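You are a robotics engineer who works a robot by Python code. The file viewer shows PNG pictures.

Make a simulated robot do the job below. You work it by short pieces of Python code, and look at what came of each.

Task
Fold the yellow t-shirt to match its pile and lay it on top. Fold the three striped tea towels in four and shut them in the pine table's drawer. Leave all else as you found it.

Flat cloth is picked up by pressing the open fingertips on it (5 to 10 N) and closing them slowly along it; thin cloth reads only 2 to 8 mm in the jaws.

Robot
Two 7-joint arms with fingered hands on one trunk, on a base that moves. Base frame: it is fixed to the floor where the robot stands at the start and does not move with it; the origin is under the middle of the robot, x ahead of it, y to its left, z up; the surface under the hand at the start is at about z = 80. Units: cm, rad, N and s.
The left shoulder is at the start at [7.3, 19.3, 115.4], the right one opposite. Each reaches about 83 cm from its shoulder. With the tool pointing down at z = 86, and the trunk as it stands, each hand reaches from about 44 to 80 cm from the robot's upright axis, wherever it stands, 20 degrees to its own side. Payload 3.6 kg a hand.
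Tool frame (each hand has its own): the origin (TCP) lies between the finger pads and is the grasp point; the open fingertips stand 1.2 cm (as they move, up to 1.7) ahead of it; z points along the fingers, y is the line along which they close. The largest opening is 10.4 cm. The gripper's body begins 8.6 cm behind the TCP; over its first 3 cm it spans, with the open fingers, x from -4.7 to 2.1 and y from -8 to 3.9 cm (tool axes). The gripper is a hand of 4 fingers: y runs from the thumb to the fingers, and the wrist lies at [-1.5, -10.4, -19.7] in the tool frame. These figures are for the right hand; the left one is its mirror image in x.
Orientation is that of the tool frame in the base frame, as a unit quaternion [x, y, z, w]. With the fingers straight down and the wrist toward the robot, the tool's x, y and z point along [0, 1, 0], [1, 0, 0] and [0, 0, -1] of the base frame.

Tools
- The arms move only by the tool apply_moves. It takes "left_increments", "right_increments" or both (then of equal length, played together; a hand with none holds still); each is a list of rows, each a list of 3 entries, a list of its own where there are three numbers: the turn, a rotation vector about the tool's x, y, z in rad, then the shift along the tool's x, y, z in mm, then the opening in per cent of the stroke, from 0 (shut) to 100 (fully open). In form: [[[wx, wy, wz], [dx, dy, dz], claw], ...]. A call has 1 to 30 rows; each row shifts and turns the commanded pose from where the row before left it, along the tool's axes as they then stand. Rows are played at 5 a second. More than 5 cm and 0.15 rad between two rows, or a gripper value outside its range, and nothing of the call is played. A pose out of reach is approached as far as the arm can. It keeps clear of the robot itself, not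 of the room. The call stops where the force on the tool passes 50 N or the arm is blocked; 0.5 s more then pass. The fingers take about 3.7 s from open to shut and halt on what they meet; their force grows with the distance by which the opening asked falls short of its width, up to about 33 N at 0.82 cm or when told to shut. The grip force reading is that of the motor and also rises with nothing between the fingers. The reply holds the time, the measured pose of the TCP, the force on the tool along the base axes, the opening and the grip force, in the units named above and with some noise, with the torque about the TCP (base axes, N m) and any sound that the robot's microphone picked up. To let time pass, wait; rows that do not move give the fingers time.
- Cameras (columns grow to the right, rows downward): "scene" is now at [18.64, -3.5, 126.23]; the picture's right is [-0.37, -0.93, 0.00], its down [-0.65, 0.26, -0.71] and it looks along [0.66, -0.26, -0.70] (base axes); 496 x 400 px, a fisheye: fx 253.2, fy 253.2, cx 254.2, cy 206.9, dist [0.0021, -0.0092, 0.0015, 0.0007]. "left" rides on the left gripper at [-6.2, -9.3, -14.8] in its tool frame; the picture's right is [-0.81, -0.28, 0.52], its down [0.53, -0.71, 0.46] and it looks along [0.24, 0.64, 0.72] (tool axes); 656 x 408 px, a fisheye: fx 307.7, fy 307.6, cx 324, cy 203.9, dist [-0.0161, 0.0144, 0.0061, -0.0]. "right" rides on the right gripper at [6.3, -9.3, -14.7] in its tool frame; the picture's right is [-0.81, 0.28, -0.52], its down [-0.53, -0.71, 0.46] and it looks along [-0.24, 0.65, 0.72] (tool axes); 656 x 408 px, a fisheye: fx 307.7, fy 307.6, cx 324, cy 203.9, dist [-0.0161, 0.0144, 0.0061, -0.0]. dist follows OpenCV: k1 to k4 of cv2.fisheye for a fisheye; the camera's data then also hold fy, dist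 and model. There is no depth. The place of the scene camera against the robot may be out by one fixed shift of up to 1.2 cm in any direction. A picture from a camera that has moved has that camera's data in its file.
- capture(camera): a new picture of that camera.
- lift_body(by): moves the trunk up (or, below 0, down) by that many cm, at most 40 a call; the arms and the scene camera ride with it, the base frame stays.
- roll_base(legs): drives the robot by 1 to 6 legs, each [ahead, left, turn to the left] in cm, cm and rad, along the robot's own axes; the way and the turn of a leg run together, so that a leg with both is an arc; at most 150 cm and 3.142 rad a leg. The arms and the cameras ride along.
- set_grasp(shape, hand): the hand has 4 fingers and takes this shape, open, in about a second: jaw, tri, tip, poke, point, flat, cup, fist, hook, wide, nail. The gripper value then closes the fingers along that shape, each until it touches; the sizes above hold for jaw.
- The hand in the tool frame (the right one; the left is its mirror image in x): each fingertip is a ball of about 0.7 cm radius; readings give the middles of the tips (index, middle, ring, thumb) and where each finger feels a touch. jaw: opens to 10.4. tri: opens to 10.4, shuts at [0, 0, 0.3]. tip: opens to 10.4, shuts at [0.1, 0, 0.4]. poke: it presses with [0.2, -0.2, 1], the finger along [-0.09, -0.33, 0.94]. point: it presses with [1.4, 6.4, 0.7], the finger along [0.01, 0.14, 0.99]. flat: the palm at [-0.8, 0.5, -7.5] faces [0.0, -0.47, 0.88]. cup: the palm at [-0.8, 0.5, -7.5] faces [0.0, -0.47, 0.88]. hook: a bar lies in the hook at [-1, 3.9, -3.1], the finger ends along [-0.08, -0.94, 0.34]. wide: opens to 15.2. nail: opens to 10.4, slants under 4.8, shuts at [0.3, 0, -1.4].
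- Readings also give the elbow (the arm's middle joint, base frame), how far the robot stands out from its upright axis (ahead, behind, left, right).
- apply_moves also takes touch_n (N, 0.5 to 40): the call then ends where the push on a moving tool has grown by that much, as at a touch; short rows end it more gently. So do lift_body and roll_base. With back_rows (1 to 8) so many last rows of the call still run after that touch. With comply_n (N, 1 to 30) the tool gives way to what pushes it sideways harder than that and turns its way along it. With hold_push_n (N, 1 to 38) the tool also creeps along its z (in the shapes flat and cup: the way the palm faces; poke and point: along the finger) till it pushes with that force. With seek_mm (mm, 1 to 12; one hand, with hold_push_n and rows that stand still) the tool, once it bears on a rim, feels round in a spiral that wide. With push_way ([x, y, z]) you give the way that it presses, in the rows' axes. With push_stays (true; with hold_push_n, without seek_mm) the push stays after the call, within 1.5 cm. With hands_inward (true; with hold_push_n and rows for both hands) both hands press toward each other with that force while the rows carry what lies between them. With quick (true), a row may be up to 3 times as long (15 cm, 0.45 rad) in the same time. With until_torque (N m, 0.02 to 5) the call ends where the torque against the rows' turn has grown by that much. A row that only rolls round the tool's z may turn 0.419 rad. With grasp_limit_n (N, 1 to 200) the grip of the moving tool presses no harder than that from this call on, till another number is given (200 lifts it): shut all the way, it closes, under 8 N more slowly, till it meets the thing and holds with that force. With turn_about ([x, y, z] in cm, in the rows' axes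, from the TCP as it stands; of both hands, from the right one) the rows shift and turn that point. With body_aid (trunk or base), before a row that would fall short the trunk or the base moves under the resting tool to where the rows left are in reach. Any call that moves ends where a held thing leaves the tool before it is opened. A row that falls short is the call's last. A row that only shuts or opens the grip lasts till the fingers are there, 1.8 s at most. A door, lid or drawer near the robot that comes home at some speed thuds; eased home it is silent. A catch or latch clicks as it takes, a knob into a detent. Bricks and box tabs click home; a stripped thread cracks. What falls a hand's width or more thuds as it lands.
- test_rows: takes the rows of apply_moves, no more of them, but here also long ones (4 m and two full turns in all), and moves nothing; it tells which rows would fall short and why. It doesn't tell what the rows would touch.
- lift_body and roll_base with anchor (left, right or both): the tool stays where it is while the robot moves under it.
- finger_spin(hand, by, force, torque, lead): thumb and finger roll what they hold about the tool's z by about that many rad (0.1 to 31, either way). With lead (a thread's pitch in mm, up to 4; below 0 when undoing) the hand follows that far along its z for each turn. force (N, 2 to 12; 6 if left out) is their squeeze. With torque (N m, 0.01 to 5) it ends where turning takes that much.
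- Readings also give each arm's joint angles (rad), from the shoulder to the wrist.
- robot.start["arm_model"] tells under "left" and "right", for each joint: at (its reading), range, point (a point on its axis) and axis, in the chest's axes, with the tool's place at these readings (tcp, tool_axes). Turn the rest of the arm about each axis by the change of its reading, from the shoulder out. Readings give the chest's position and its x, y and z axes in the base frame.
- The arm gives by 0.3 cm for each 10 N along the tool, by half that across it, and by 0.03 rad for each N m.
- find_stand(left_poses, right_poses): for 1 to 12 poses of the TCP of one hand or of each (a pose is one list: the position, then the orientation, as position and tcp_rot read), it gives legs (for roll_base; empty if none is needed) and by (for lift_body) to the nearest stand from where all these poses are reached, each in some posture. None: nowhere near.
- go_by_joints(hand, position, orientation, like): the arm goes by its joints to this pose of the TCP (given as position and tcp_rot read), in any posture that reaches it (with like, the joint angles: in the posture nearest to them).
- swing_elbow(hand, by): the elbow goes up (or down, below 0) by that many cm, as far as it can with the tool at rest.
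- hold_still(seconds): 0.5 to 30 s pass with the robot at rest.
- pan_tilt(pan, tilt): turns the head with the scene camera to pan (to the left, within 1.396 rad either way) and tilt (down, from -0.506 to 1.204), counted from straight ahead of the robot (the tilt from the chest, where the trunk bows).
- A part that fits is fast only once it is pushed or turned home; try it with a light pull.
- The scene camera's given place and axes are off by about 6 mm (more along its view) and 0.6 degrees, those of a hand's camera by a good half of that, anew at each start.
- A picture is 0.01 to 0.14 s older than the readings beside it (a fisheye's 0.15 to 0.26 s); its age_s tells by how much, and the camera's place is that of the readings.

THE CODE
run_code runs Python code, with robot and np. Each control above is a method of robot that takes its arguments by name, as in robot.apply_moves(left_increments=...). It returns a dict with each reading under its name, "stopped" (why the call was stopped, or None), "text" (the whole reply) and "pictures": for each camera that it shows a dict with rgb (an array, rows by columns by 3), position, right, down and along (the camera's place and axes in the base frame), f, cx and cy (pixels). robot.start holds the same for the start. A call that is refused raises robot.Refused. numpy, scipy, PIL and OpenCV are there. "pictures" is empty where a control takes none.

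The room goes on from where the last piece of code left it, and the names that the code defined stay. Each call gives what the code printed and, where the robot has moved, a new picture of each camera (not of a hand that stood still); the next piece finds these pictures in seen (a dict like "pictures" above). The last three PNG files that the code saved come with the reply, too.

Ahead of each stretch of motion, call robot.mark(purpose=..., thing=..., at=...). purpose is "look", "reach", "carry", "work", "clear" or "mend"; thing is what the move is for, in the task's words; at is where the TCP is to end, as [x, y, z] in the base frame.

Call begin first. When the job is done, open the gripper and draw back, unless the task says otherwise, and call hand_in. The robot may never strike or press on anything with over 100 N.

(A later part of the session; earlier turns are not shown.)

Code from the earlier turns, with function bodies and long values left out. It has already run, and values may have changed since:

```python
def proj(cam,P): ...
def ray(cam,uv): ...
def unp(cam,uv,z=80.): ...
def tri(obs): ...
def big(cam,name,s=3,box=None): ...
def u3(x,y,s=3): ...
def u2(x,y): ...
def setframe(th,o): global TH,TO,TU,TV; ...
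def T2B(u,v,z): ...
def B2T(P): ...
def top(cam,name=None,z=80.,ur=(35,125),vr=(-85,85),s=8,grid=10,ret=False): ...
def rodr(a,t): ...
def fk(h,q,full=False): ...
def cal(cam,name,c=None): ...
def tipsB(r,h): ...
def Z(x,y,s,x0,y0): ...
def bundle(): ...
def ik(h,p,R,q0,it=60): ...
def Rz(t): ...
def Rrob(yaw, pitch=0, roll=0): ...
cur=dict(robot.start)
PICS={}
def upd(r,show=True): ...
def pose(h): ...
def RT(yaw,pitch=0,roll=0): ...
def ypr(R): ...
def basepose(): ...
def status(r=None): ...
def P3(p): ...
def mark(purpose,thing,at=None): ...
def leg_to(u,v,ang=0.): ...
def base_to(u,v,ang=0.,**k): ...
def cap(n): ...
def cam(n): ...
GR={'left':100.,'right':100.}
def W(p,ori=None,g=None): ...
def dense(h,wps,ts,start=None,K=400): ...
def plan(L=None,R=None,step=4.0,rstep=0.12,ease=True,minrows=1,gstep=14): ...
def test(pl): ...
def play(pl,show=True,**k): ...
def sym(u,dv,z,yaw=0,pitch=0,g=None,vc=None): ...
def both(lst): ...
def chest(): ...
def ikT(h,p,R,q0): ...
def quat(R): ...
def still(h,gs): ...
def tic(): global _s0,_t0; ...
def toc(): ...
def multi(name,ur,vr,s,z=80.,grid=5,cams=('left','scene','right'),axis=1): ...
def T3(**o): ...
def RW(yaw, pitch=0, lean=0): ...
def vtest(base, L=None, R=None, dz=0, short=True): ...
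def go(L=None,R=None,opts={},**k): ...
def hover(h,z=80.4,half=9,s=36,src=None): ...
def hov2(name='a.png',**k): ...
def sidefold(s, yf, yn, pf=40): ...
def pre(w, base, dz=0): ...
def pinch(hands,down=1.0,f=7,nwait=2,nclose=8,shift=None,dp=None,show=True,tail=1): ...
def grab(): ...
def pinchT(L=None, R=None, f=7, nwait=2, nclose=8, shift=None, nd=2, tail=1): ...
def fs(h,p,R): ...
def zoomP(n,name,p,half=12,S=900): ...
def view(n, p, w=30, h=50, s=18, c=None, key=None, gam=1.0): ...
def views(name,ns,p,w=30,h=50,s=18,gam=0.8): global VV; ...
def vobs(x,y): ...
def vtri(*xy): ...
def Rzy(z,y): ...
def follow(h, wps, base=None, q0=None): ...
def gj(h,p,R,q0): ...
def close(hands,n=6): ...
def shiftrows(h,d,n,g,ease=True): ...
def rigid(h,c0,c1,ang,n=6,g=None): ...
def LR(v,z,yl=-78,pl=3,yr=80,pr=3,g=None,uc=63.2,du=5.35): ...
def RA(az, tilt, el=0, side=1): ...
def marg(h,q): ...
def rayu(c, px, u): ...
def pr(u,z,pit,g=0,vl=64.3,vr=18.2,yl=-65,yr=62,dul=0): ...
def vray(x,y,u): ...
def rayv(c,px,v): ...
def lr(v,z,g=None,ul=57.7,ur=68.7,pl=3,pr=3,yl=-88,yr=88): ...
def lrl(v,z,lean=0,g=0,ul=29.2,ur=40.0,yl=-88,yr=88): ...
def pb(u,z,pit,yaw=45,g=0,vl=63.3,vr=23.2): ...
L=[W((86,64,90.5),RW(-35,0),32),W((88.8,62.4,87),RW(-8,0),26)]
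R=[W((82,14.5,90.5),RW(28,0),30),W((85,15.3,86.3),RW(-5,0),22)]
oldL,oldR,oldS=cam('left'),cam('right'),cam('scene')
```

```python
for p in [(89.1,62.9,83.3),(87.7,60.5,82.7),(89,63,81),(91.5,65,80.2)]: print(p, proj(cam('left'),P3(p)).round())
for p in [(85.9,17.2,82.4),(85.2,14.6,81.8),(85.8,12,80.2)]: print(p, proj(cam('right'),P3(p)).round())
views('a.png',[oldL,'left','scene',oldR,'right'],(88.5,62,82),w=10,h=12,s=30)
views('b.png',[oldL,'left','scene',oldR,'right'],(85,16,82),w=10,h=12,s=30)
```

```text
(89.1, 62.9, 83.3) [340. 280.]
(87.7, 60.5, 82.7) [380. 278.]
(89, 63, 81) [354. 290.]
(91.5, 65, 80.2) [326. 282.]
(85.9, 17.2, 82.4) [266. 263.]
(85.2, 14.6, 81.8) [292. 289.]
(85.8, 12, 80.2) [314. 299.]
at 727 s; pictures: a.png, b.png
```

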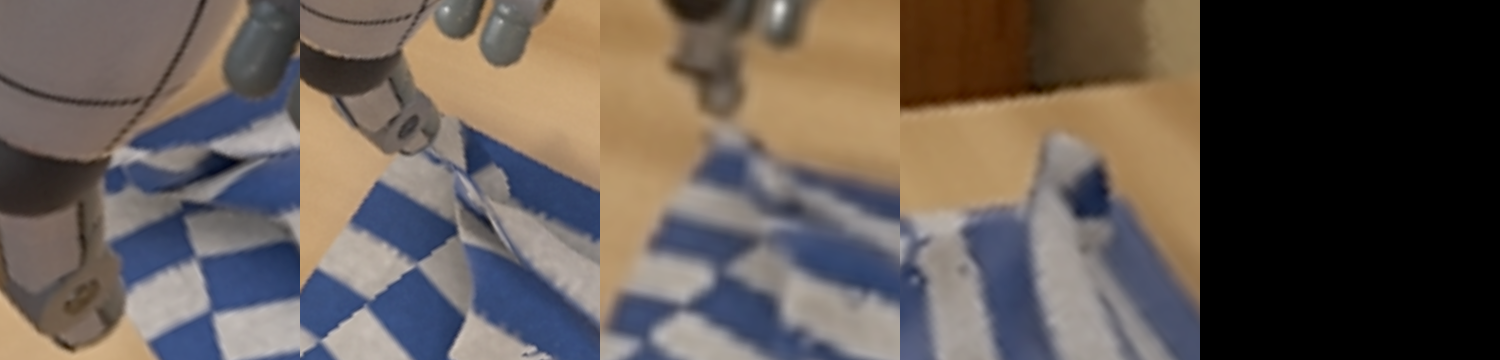

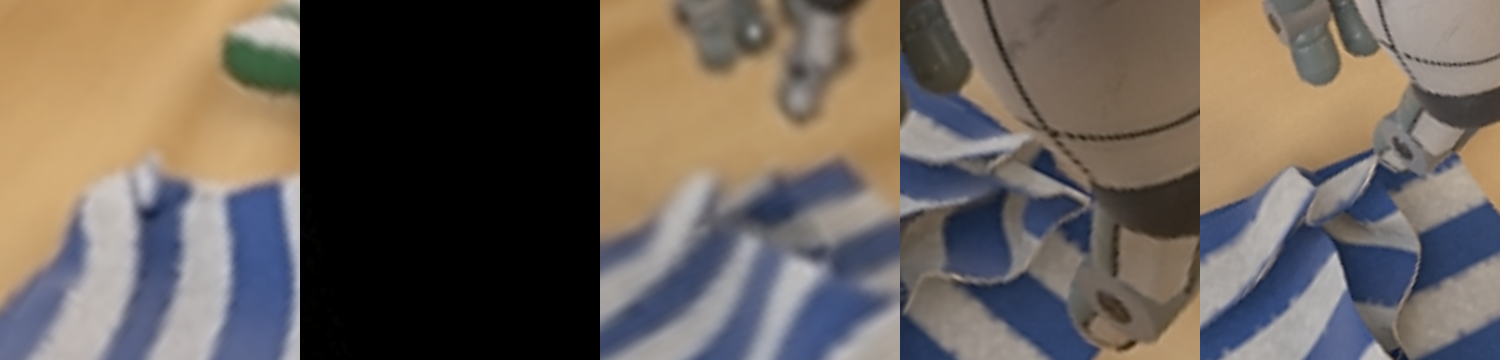

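```python
tic()
mark('mend','blue striped tea towel',(88.8,62.3,82.8))
r=go(L=[W((88.8,62.3,82.8),RW(-8,0),26)],R=[W((84.7,15.5,82.1),RW(-5,0),22)],step=1.6)
r=close(['left','right'],6)
toc()
```

```text
L [88.8 62.3 82.8] ypr [-8. -0.  0.] w 2.72 gf 0.1 F [-0.2 -0.1  0.1] q [1.82, 0.64, -1.58, 1.54, 0.83, -0.99, 1.0] elb [ 60.  86. 108.]
  R [84.7 15.5 82.1] ypr [-5. -1.  0.] w 2.16 gf 0.1 F [-0.8 -0.6  0.6] q [1.43, 1.08, -1.09, 1.58, 0.9, -0.93, 0.66] elb [ 47.   5. 106.]
  base [ 2.5787e+01  5.1185e+01 -8.0000e-03] t 728.4 chest [ 31.6  51.  116. ]
  L [88.8 62.3 82.8] ypr [-8. -0.  0.] w 1.13 gf 11.8 F [-0.2 -0.1 -0.1] q [1.82, 0.64, -1.58, 1.54, 0.83, -0.99, 1.0] elb [ 60.  86. 108.]
  R [84.7 15.5 82.1] ypr [-5. -0.  0.] w 0.92 gf 11.7 F [-0.8 -0.6  0.6] q [1.43, 1.08, -1.09, 1.58, 0.9, -0.93, 0.66] elb [ 47.   5. 106.]
  base [ 2.5787e+01  5.1185e+01 -8.0000e-03] t 730.9 chest [ 31.6  51.  116. ]
left [[-0.56, 1.01, 0.33], [1.06, 1.09, 0.22], [2.75, 0.9, 0.03], [-0.14, -0.45, 0.0]]
right [[0.62, 1.01, 0.34], [-1.12, 0.78, 0.21], [-2.78, 0.68, 0.05], [0.0, -0.32, 0.0]]
wall 11 s for sim 3.8 s; now 12:10
at 731 s; pictures: scene, right, left
```

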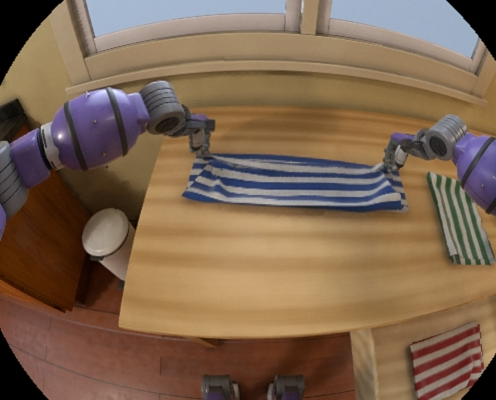

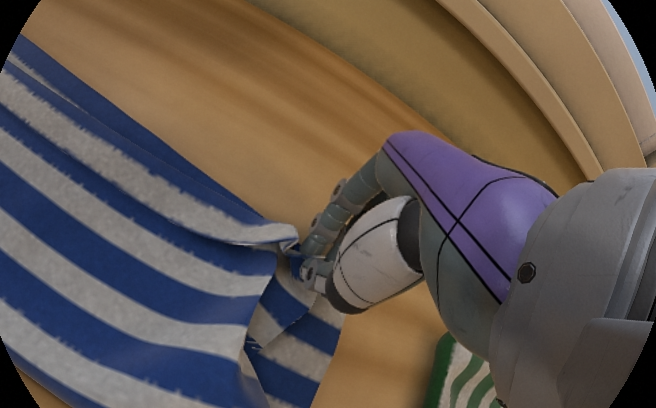

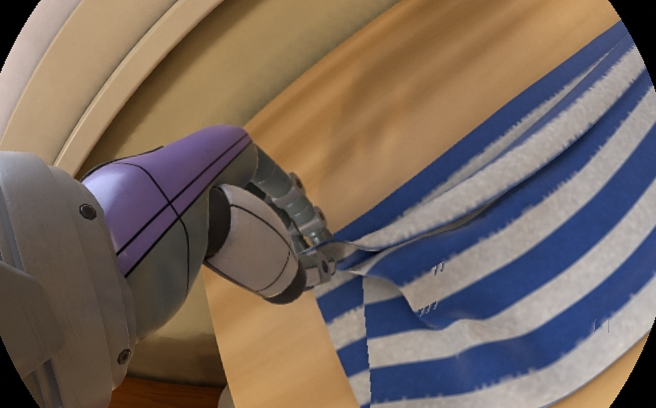

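```python
tic()
mark('mend','blue striped tea towel',(87,63.8,88))
r=go(L=[W((88,62.8,85.5),RW(-8,0),0),W((87,63.8,88),RW(-8,0),0)],R=[W((83.7,14.7,85.2),RW(-6,0),0),W((82.3,13.6,88),RW(-7,0),0)],step=1.4)
toc()
```

```text
L [87.  63.8 88. ] ypr [-8.  0.  0.] w 0.34 gf 12.3 F [-0.2 -0.1 -0.1] q [1.9, 0.74, -1.56, 1.7, 0.89, -1.08, 1.0] elb [ 58.  89. 111.]
  R [82.3 13.7 88. ] ypr [-7. -0.  0.] w 0.66 gf 12.2 F [-0.7  0.1  0.2] q [1.5, 1.21, -1.06, 1.72, 0.98, -1.03, 0.69] elb [ 45.   3. 109.]
  base [ 2.5787e+01  5.1185e+01 -8.0000e-03] t 732.6 chest [ 31.6  51.  116.2]
wall 6 s for sim 1.7 s; now 12:11
at 733 s; pictures: scene, right, left
```

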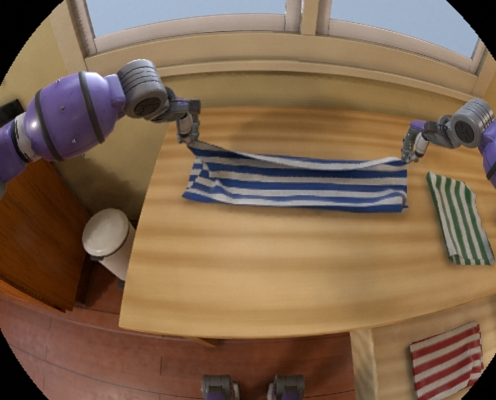

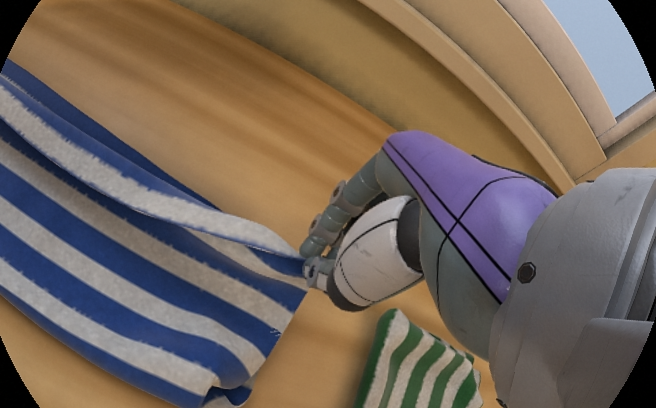

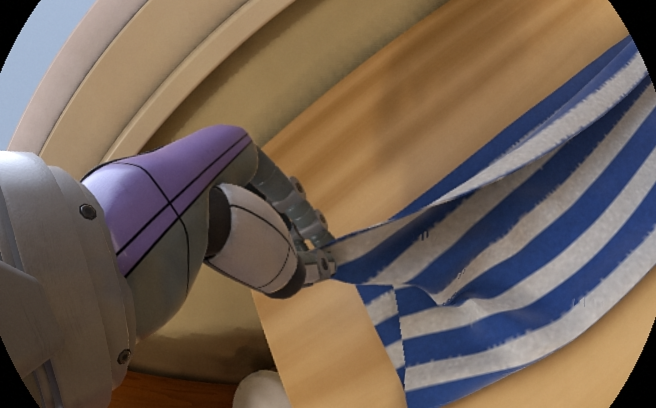

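```python
grab()
big(PICS['scene'],'c.png',5,(175,125,425,225))
big(PICS['left'],'a.png',3,(290,30,656,400))
big(PICS['right'],'b.png',3,(0,50,360,408))
```

```text
at 733 s; pictures: c.png, a.png, b.png
```

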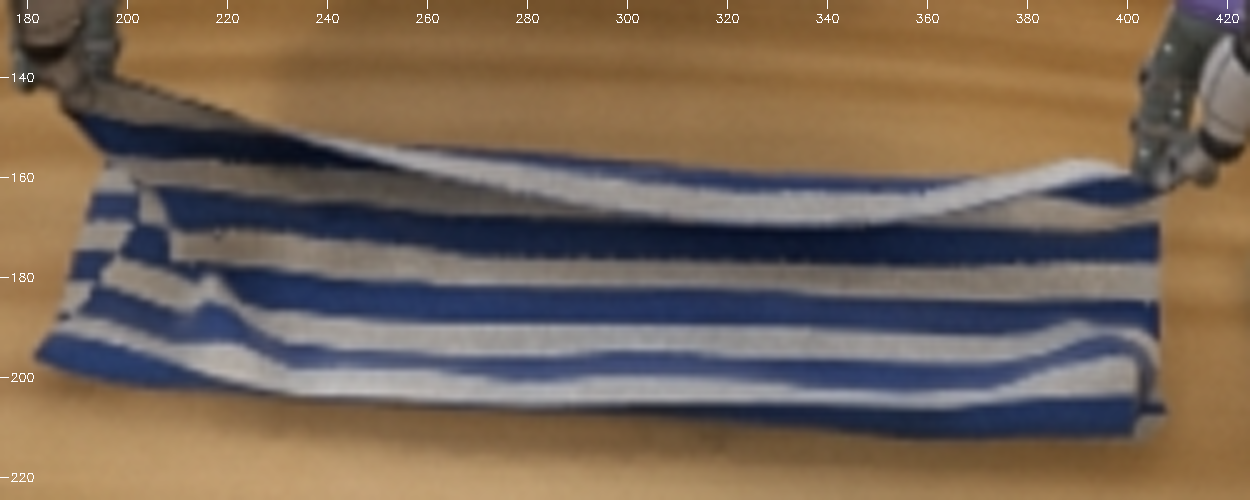

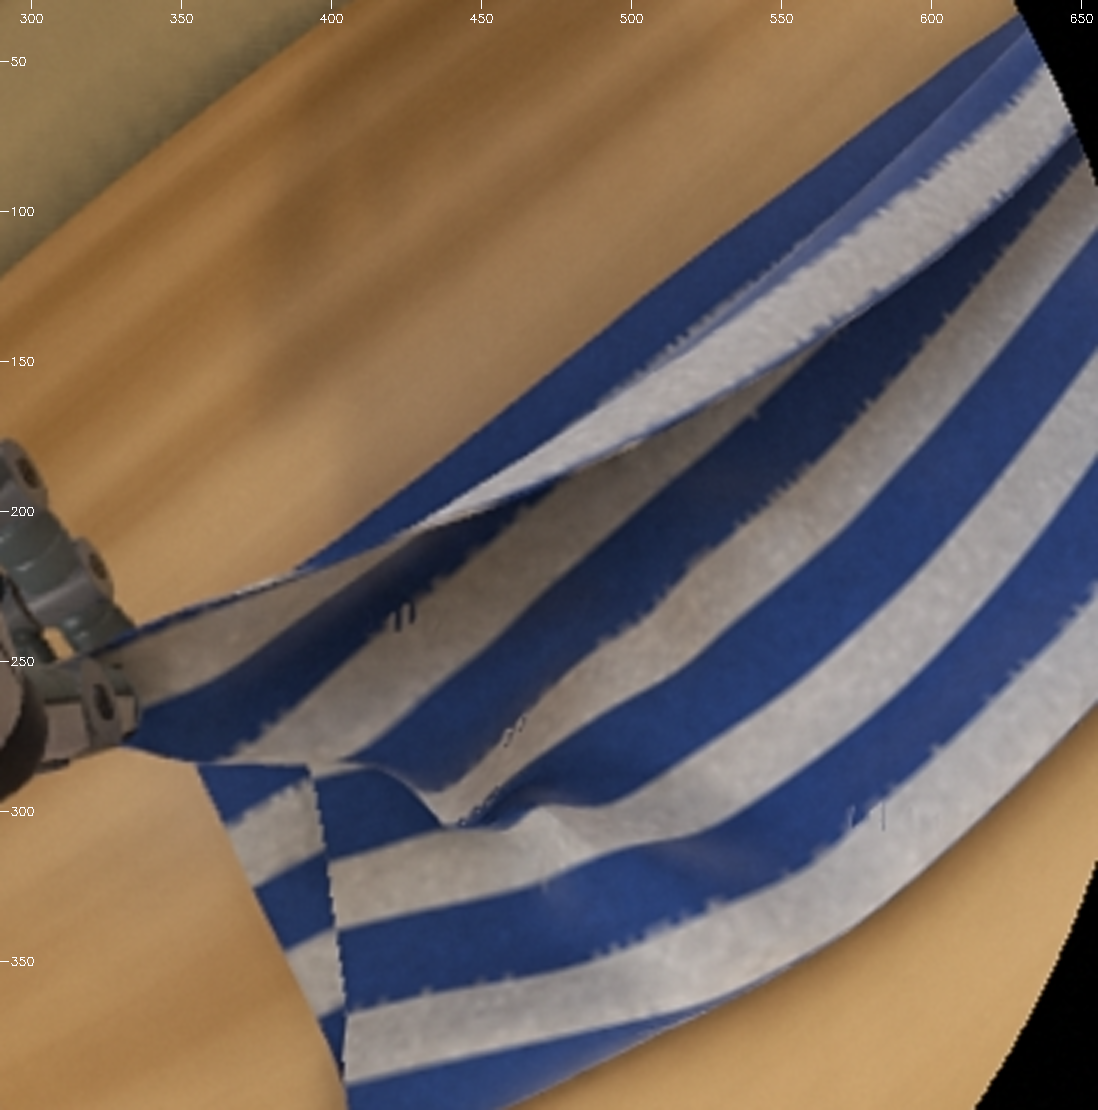

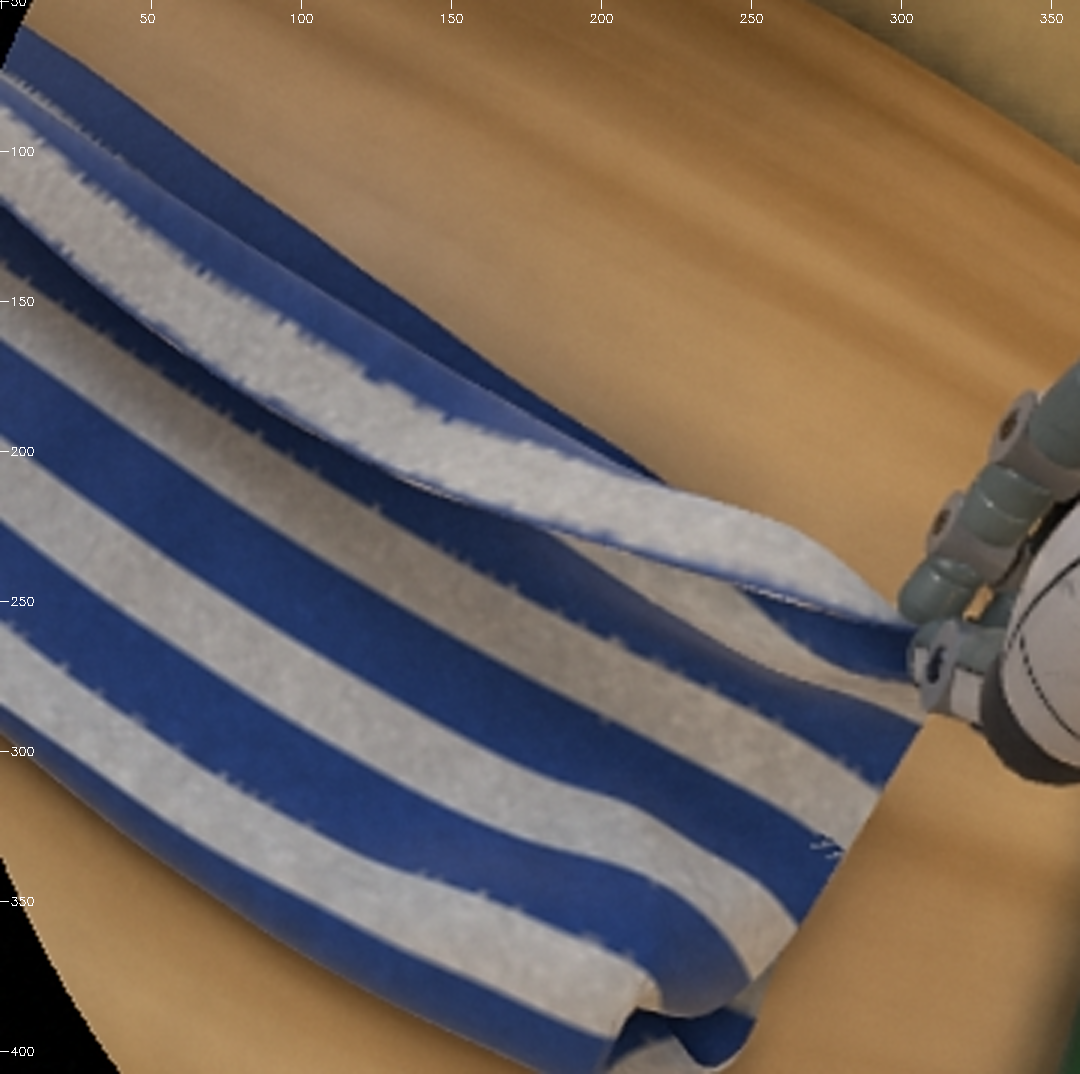

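```python
tic()
mark('mend','blue striped tea towel',(70.5,66.5,93.5))
o=RW(-7,0)
L=[W((83,65.0,94),o,0),W((77,65.8,98.2),o,0),W((72.5,66.3,96.3),o,0),W((70.5,66.5,93.5),o,0)]
R=[W((78,14.0,95),o,0),W((72,14.8,99.8),o,0),W((66.8,15.4,97),o,0),W((64.3,15.6,93.5),o,0)]
r=go(L=L,R=R,step=2.2)
toc()
```

```text
L [70.5 66.5 93.5] ypr [-7. -0.  0.] w 0.34 gf 11.4 F [-0.2 -0.3  0.2] q [1.98, 1.1, -1.53, 2.42, 0.89, -1.36, 1.27] elb [ 51.  97. 114.]
  R [64.3 15.7 93.4] ypr [-7.  0.  0.] w 0.66 gf 12.5 F [-1.1 -0.4  0.7] q [1.51, 1.81, -1.15, 2.44, 1.0, -0.94, 0.99] elb [ 29.   1. 119.]
  base [ 2.5787e+01  5.1185e+01 -8.0000e-03] t 736.1 chest [ 31.6  51.  116.1]
wall 12 s for sim 3.5 s; now 12:12
at 736 s; pictures: scene, right, left
```

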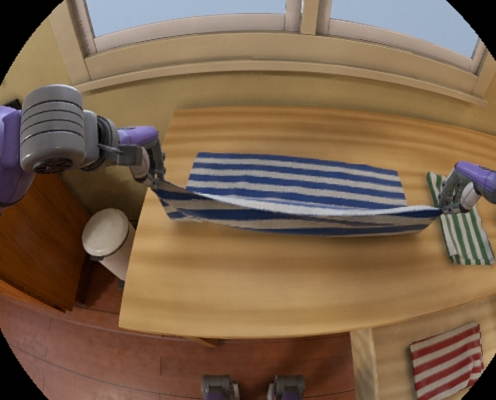

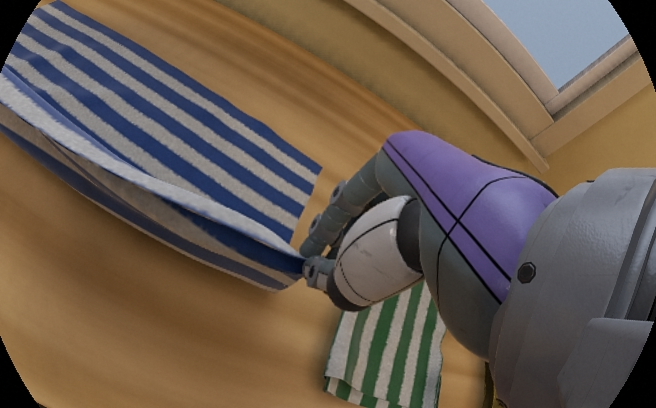

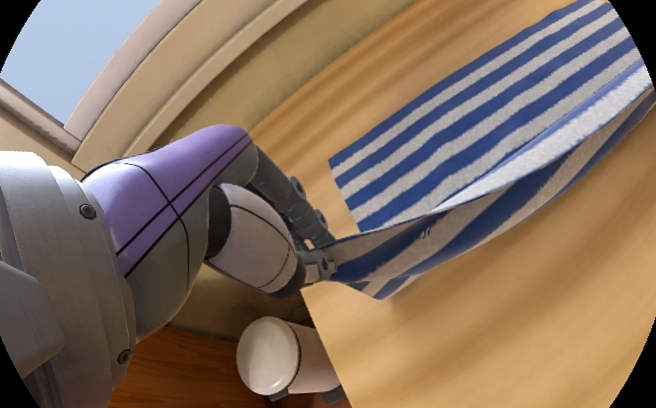

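```python
grab()
multi('a.png',(55,100),(3,75),9,80.2,5,axis=0)
big(PICS['scene'],'c.png',4,(130,135,470,255))
big(PICS['right'],'b.png',3,(0,0,360,330))
```

```text
at 736 s; pictures: a.png, c.png, b.png
```

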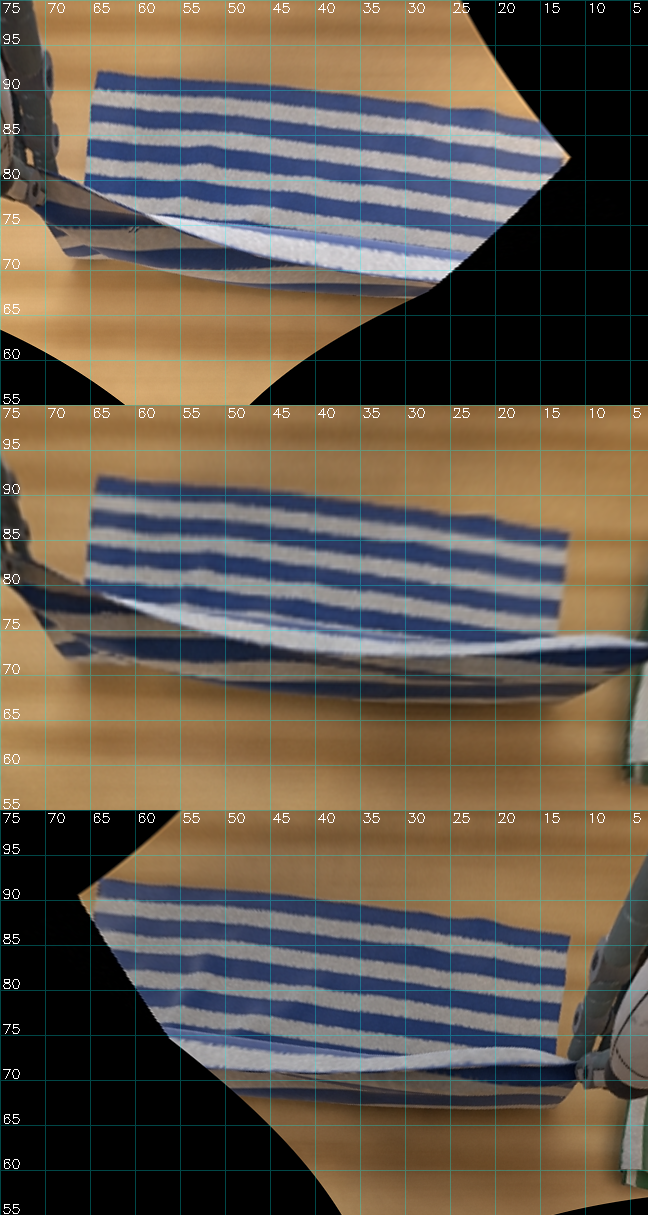

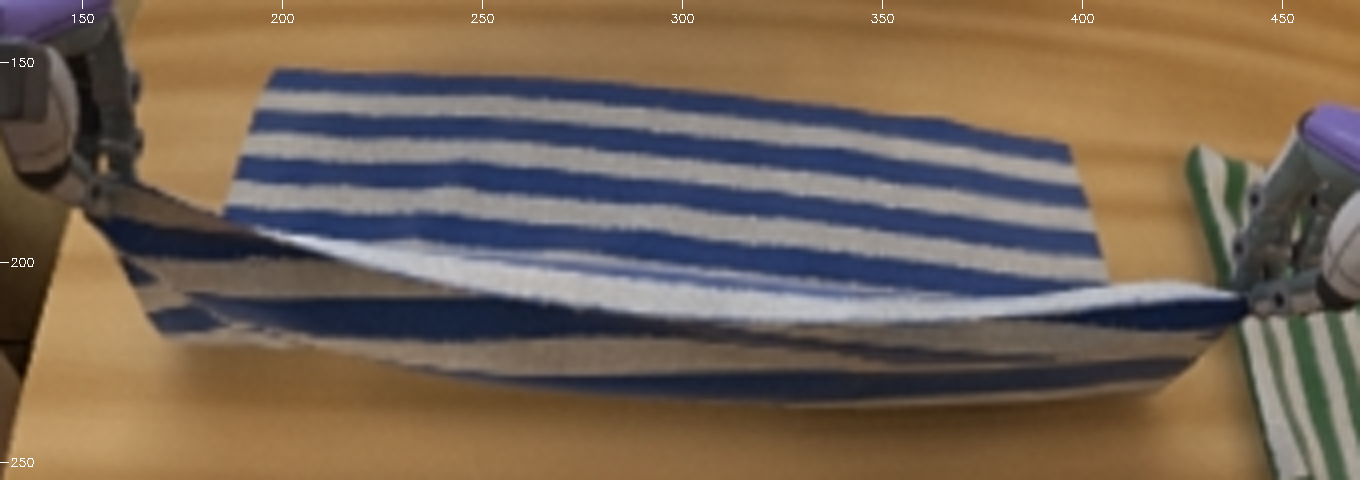

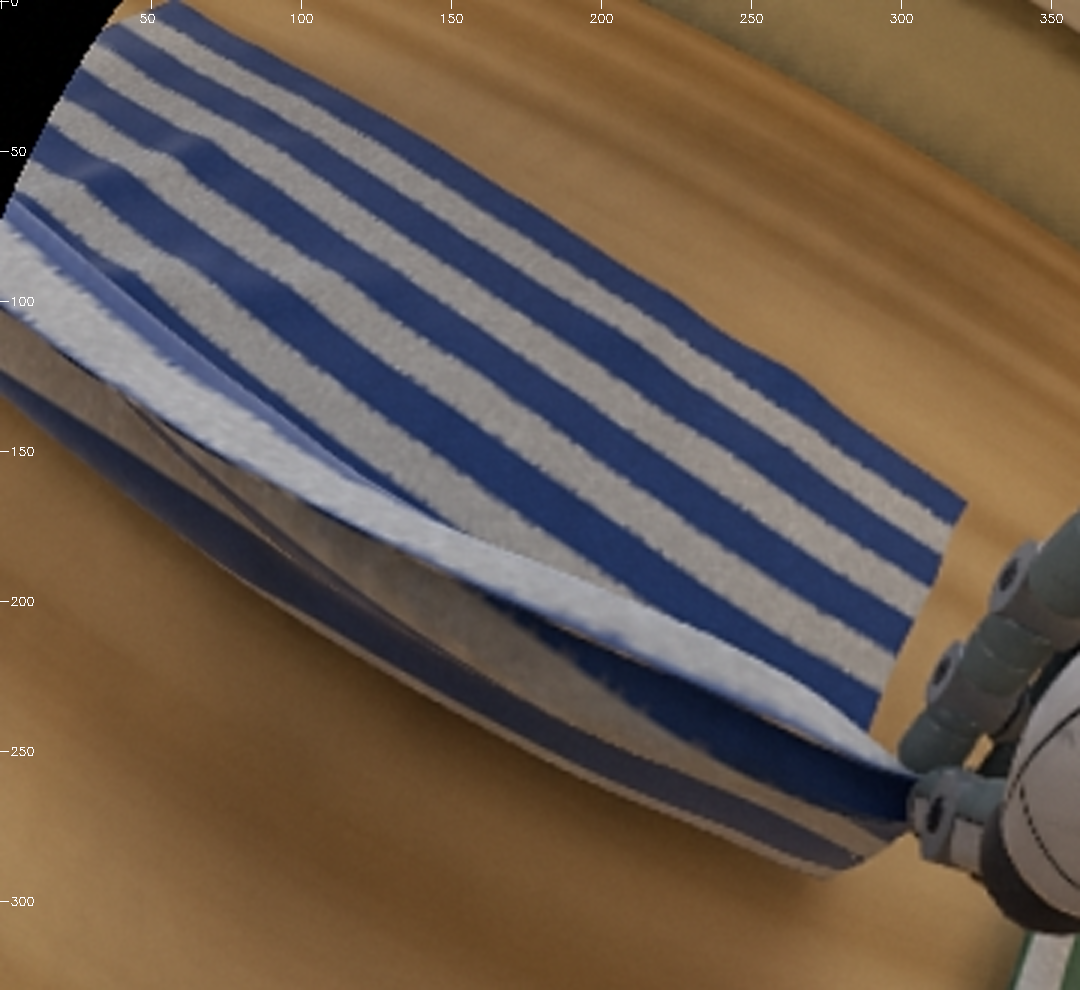

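```python
tic()
mark('work','blue striped tea towel',(88.5,64.3,86))
o=RW(-7,0)
L=[W((76,66.1,93.3),o,0),W((83.5,65.1,90.3),o,0),W((88.5,64.4,86),o,0)]
R=[W((69.8,14.6,93.3),o,0),W((77.5,13.3,90.3),o,0),W((82.5,12.6,86),o,0)]
r=go(L=L,R=R,step=2.2)
toc()
```

```text
L [88.5 64.4 86. ] ypr [-7.  0. -0.] w 0.34 gf 12.3 F [-0.5 -1.6  0.1] q [1.89, 0.71, -1.59, 1.61, 0.88, -1.01, 0.99] elb [ 59.  88. 110.]
  R [82.5 12.5 85.9] ypr [-7. -0. -0.] w 0.66 gf 11.9 F [-0.7  0.9  0.3] q [1.5, 1.21, -1.13, 1.68, 0.96, -0.95, 0.69] elb [ 45.   3. 109.]
  base [ 2.5787e+01  5.1185e+01 -8.0000e-03] t 739.0 chest [ 31.6  51.  116.2]
wall 10 s for sim 2.9 s; now 12:12
at 739 s; pictures: scene, right, left
```

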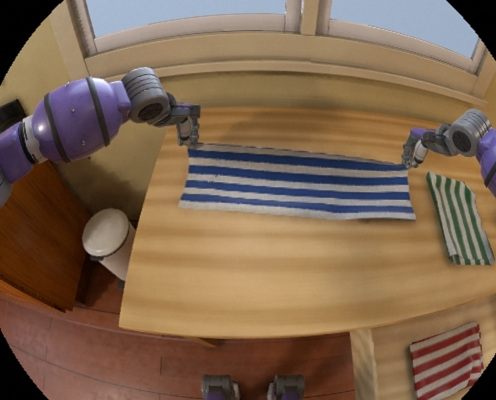

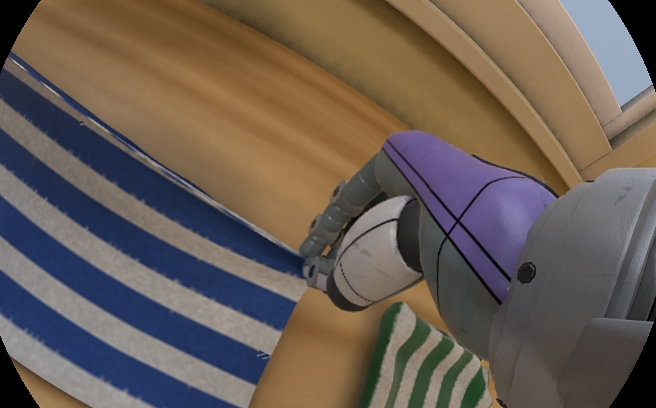

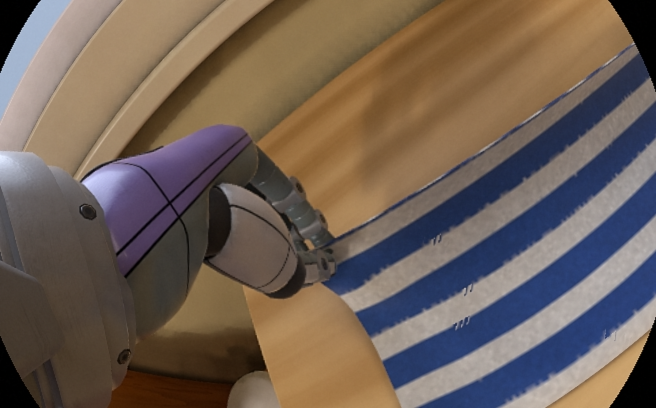

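```python
tic()
mark('work','blue striped tea towel',(90.8,63.9,81.9))
o=RW(-7,0); o2=RW(-7,-6)
r=go(L=[W((90.2,64.0,83.6),o,0),W((90.8,63.9,82.0),o2,0)],R=[W((83.9,12.4,83.6),o,0),W((84.4,12.4,82.0),o2,0)],step=1.4)
mark('clear','blue striped tea towel',(86,58,92))
L=[W((91.8,63.8,82.0),o2,14),W((93.6,63.6,82.1),o2,22),W((95,63.4,83.5),o2,26),W((93.5,62,88),RW(-15,0),34),W((87,58,93),RW(-35,0),50)]
R=[W((85.4,12.3,82.0),o2,14),W((87.4,12.1,82.1),o2,22),W((88.8,12,83.5),o2,26),W((88,14,88),RW(5,0),34),W((84,20,93),RW(30,0),50)]
r=go(L=L,R=R,step=2.0,gstep=6,rstep=.14)
toc()
```

```text
L [90.8 63.9 82. ] ypr [-7. -6. -1.] w 0.34 gf 12.3 F [-0.5 -0.5 -0.1] q [1.84, 0.57, -1.58, 1.33, 1.02, -0.97, 0.81] elb [ 61.  84. 108.]
  R [84.3 12.4 82.1] ypr [-7. -6. -1.] w 0.66 gf 12.1 F [-1.  -0.2  0.5] q [1.52, 1.07, -1.15, 1.46, 1.03, -0.98, 0.55] elb [ 48.   6. 107.]
  base [ 2.5787e+01  5.1185e+01 -8.0000e-03] t 740.9 chest [ 31.6  51.  116.2]
  L [87. 58. 93.] ypr [-35.  -0.  -0.] w 5.1 gf 0.1 F [-0.6  0.1 -0.3] q [2.01, 0.66, -1.53, 1.6, 1.26, -0.96, 0.42] elb [ 60.  87. 113.]
  R [84.1 20.  93. ] ypr [30.  0. -0.] w 5.03 gf 0.0 F [-1.1 -0.8  0.3] q [1.65, 1.1, -1.05, 1.58, 1.46, -1.06, -0.13] elb [ 48.   5. 110.]
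  base [ 2.5787e+01  5.1185e+01 -8.0000e-03] t 744.2 chest [ 31.6  51.  116. ]
wall 14 s for sim 5.2 s; now 12:13
at 744 s; pictures: scene, right, left
```

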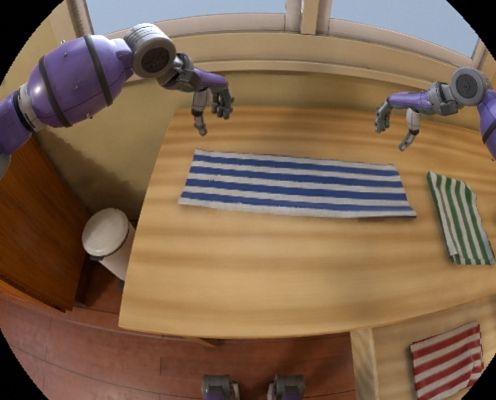

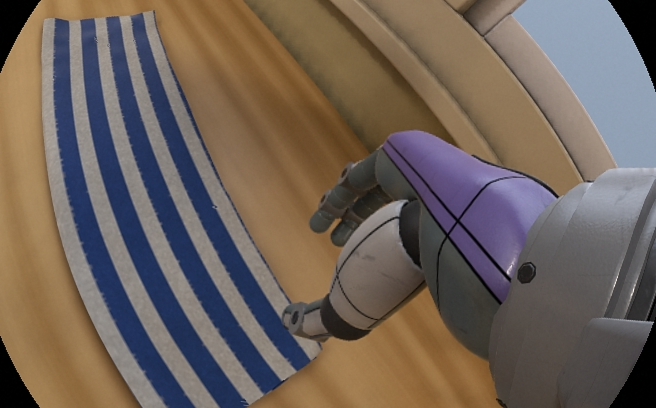

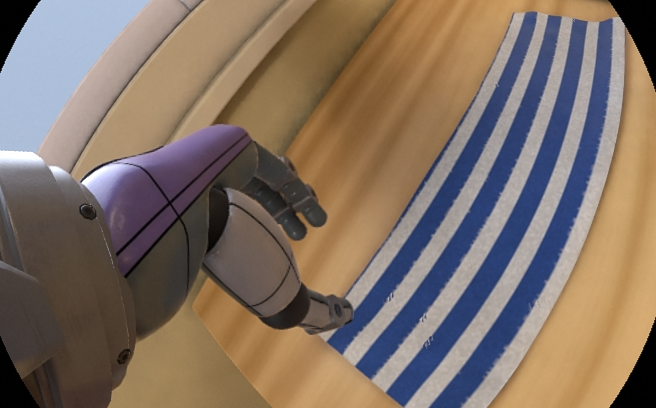

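```python
grab()
multi('a.png',(62,100),(3,75),10,80.4,5,axis=0)
big(PICS['scene'],'c.png',5,(170,135,425,230))
```

```text
at 744 s; pictures: a.png, c.png
```

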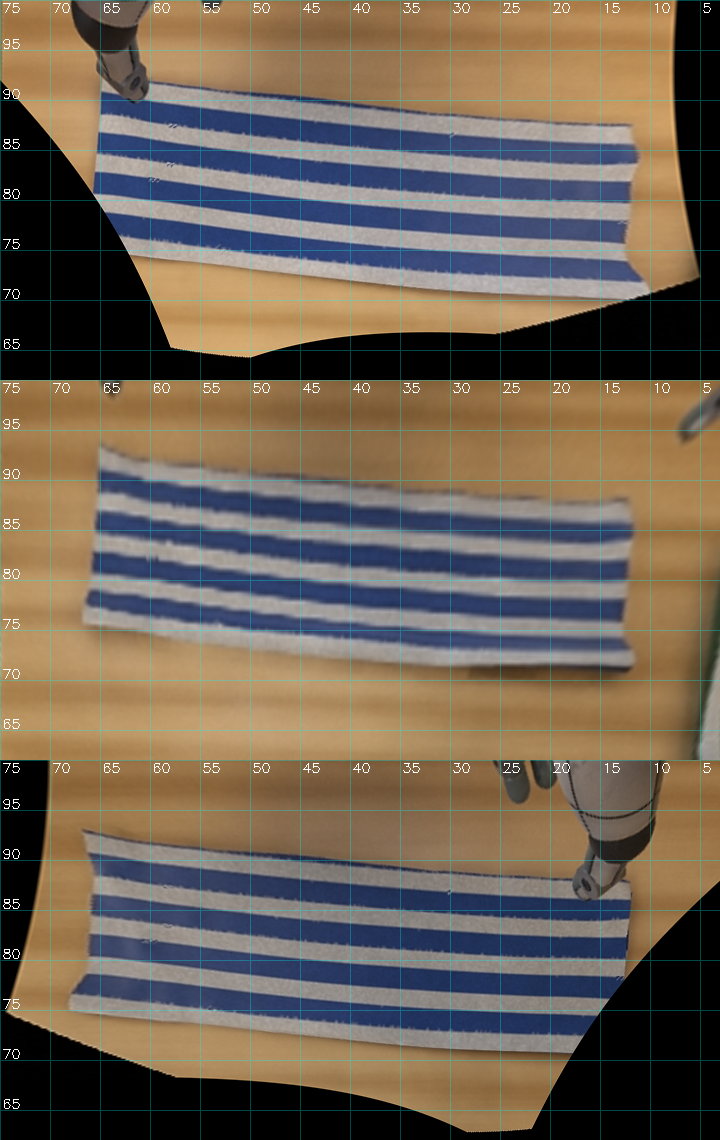

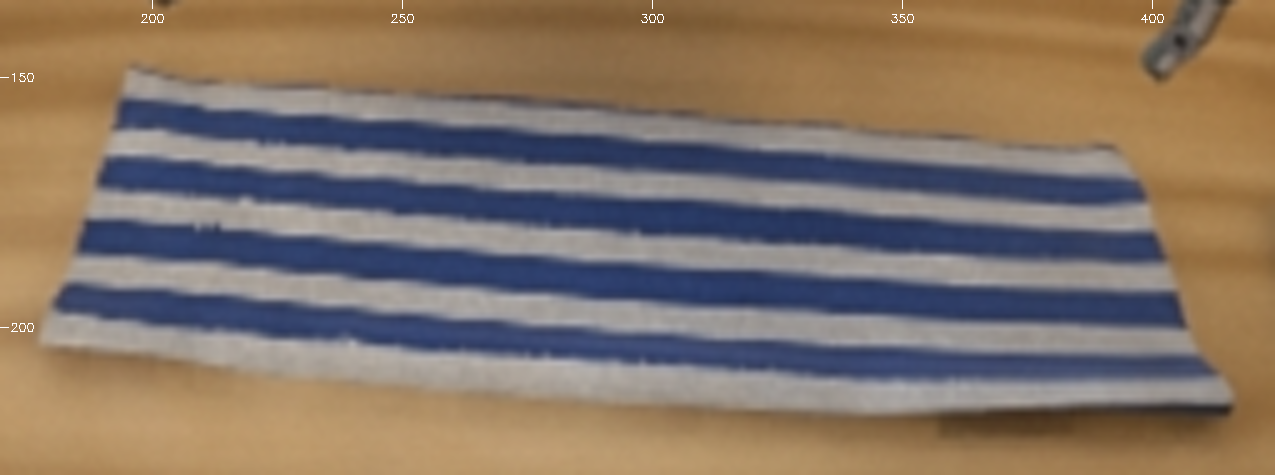

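```python
def lr2(z,g,pl=3,pr_=3): return W((74.7,39.3,z),RT(-92,pl),g),W((85.8,38.6,z),RT(84,pr_),g)
print(vtest(basepose(),**both([lr2(86,65),lr2(81.5,65),lr2(95,0),lr2(109,0)])))
pl=plan(L=[W((79,48,91),RT(-70,0),60),lr2(85,65)[0]],R=[W((85.5,30,91),RT(62,0),60),lr2(85,65)[1]],step=3.5,rstep=.14)
print(robot.test_rows(**pl)['text'])
```

```text
every row is in reach
every row is in reach
left fingertips at the last pose, as now bent (base frame): [[81.9, 8.0, 84.8], [83.5, 7.3, 84.8], [85.1, 6.7, 85.2], [85.0, 13.9, 84.5]]
right fingertips at the last pose, as now bent (base frame): [[94.6, 9.7, 84.7], [96.2, 8.9, 84.7], [97.7, 8.2, 85.1], [92.2, 3.4, 84.5]]
at 744 s; pictures: scene
```

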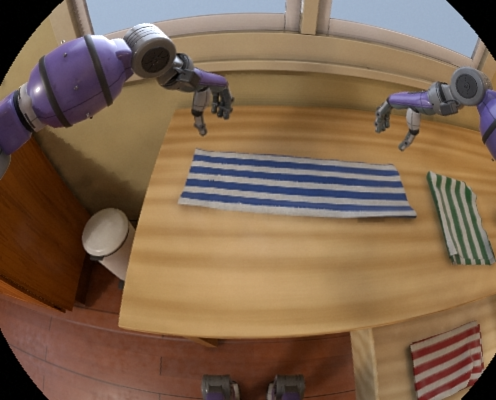

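```python
tic()
mark('reach','blue striped tea towel',(74.7,39.3,84.5))
r=go(L=[W((79,48,91),RT(-70,0),60),lr2(84.5,65)[0]],R=[W((85.5,30,91),RT(62,0),60),lr2(84.5,65)[1]],step=3.5,rstep=.14)
for h in ['left','right']: print(B2T(tipsB(cur,h)).round(1).tolist())
toc()
```

```text
L [74.8 39.2 84.5] ypr [-92.   3.   0.] w 6.78 gf 0.1 F [-0.3  0.2  0. ] q [1.78, 0.29, -1.5, 1.46, 1.63, -0.89, -0.56] elb [ 63.  76. 106.]
  R [85.7 38.6 84.4] ypr [84.  3.  0.] w 6.78 gf 0.0 F [-1.2 -0.5  0.6] q [1.63, 0.54, -1.07, 1.08, 1.74, -1.27, -1.14] elb [ 59.  18. 104.]
  base [ 2.5787e+01  5.1185e+01 -8.0000e-03] t 746.5 chest [ 31.6  51.  116.1]
[[74.1, 35.1, 84.3], [75.8, 35.0, 84.3], [77.4, 35.1, 84.7], [74.9, 43.3, 83.9]]
[[85.5, 42.7, 84.2], [87.2, 42.5, 84.2], [88.8, 42.4, 84.6], [85.4, 34.5, 83.9]]
wall 2 s for sim 2.3 s; now 12:13
at 746 s; pictures: scene, right, left
```

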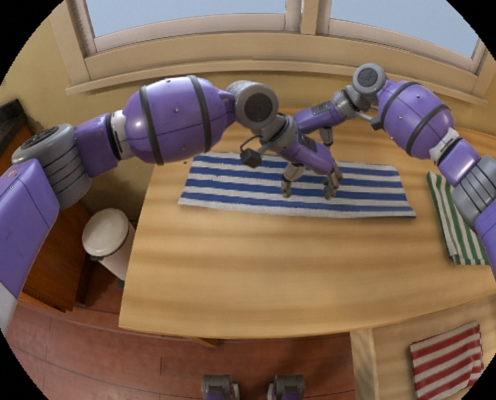

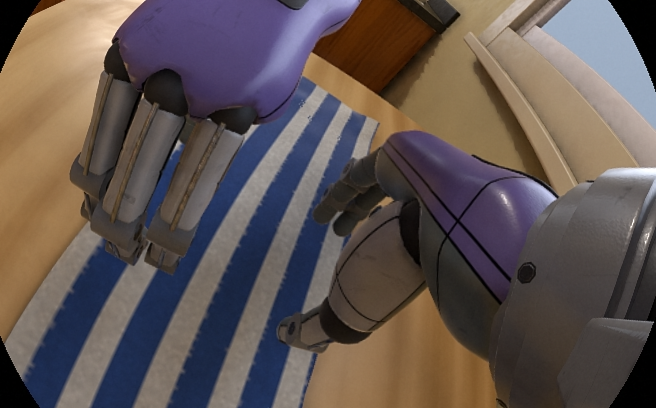

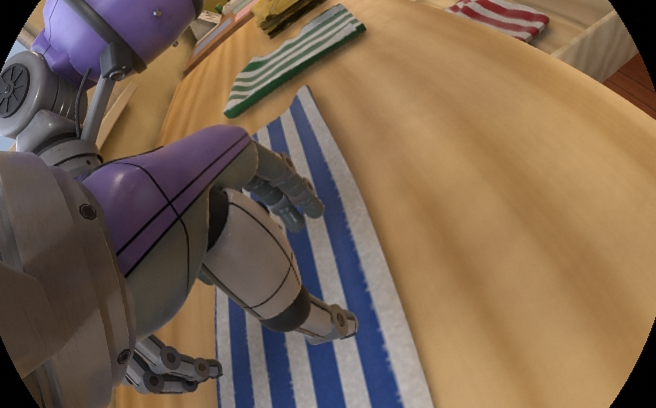

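```python
tic()
mark('work','blue striped tea towel',(74.7,39.3,81.6))
a,b=lr2(81.9,65,4,4)
r=pinchT(L=(a[0],a[1]),R=(b[0],b[1]),f=8,nwait=4,nclose=14)
toc()
```

```text
STOPPED: stopped in row 8 (left hand): the held thing left the tool; the commanded pose is now the measured one
  L [74.7 39.2 81.5] ypr [-92.   3.   0.] w 6.17 gf 0.1 F [-0.3 -1.   3.2] q [1.72, 0.28, -1.51, 1.41, 1.61, -0.86, -0.61] elb [ 62.  76. 104.]
  R [85.8 38.6 81.5] ypr [84.  3. -0.] w 5.75 gf 0.0 F [-1.1 -1.   3.3] q [1.58, 0.52, -1.06, 1.03, 1.72, -1.23, -1.2] elb [ 59.  18. 103.]
  base [ 2.5787e+01  5.1185e+01 -8.0000e-03] t 749.0 chest [ 31.6  51.  116.1]
left_increments [[-0.62, 3.5, 0.4], [1.01, 3.56, 0.31], [2.79, 3.69, 0.02], [-0.02, -4.37, 0.24]]
right_increments [[0.61, 3.56, 0.47], [-1.09, 3.58, 0.39], [-2.86, 3.66, 0.02], [0.03, -3.7, 0.24]]
wall 9 s for sim 2.5 s; now 12:14
at 749 s; pictures: scene, right, left
```

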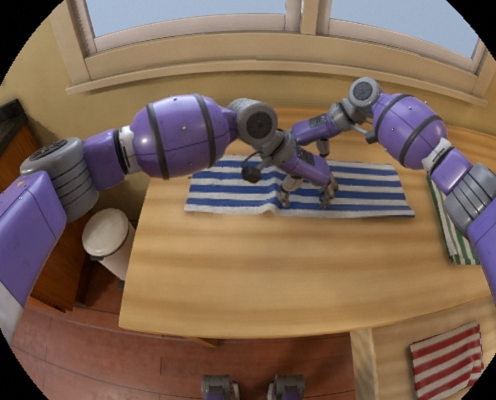

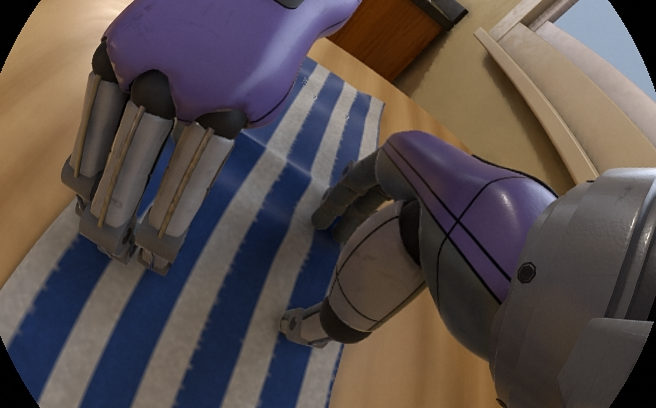

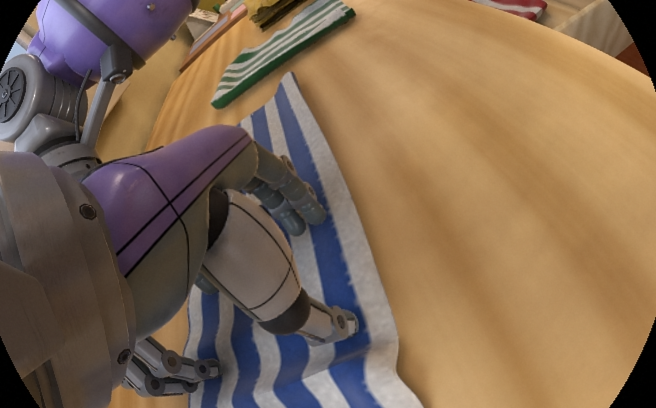

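```python
grab()
multi('a.png',(62,100),(3,75),10,80.4,5,axis=0)
big(PICS['scene'],'c.png',5,(170,135,425,230))
print(GR); print(cur['text'][:1500])
```

```text
{'left': 0, 'right': 0}
time_s: 749.0
left_position: [83.69, 10.74, 81.49]
left_tcp_rot: [0.981, -0.193, -0.004, 0.03]
left_contact_force: [-0.6, -0.8, 3.2]
left_mean force: [0.14, 0.8, 8.09]
left_ft_torque: [0.12, -0.09, 0.02]
left_gripper_width: 6.17
left_finger_force: 0.1
left_shape: jaw
left_fingertips: [[-0.62, 3.5, 0.4], [1.01, 3.56, 0.31], [2.79, 3.69, 0.02], [-0.02, -4.37, 0.24]]
left_joint angles: [1.717, 0.279, -1.508, 1.414, 1.607, -0.859, -0.613]
left_elbow: [84.9, 49.3, 104.2]
right_position: [93.88, 6.4, 81.47]
right_tcp_rot: [0.226, 0.974, 0.027, 0.008]
right_contact_force: [-1.4, -0.5, 3.3]
right_mean force: [-1.81, -0.66, 7.9]
right_ft_torque: [-0.12, -0.11, -0.1]
right_gripper_width: 5.75
right_finger_force: 0.0
right_shape: jaw
right_fingertips: [[0.61, 3.56, 0.47], [-1.09, 3.58, 0.39], [-2.86, 3.66, 0.02], [0.03, -3.7, 0.24]]
right_joint angles: [1.585, 0.515, -1.063, 1.026, 1.723, -1.234, -1.199]
right_elbow: [61.3, -3.2, 102.7]
left joints allow a turn about the tool's z of: [1.222, -2.269]
right joints allow a turn about the tool's z of: [1.396, -0.524]
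trunk travel left (down, up): [-38.4, 15.2]
robot x, y, heading: [41.97, 39.03, -0.363]
stands out: [65.0, 26.0, 32.0, 40.0]
chest position: [47.34, 36.89, 116.08]
chest axes: [[0.813, -0.3128, -0.4911], [0.3591, 0.9333, -0.0001], [0.4584, -0.1763, 0.8711]]
head pan, tilt: [0.0, 0.949]
stops so far: 2
stopped in row 8 (left hand): the held thing left the tool; the commanded pose is now the measured one
at 749 s; pictures: a.png, c.png
```

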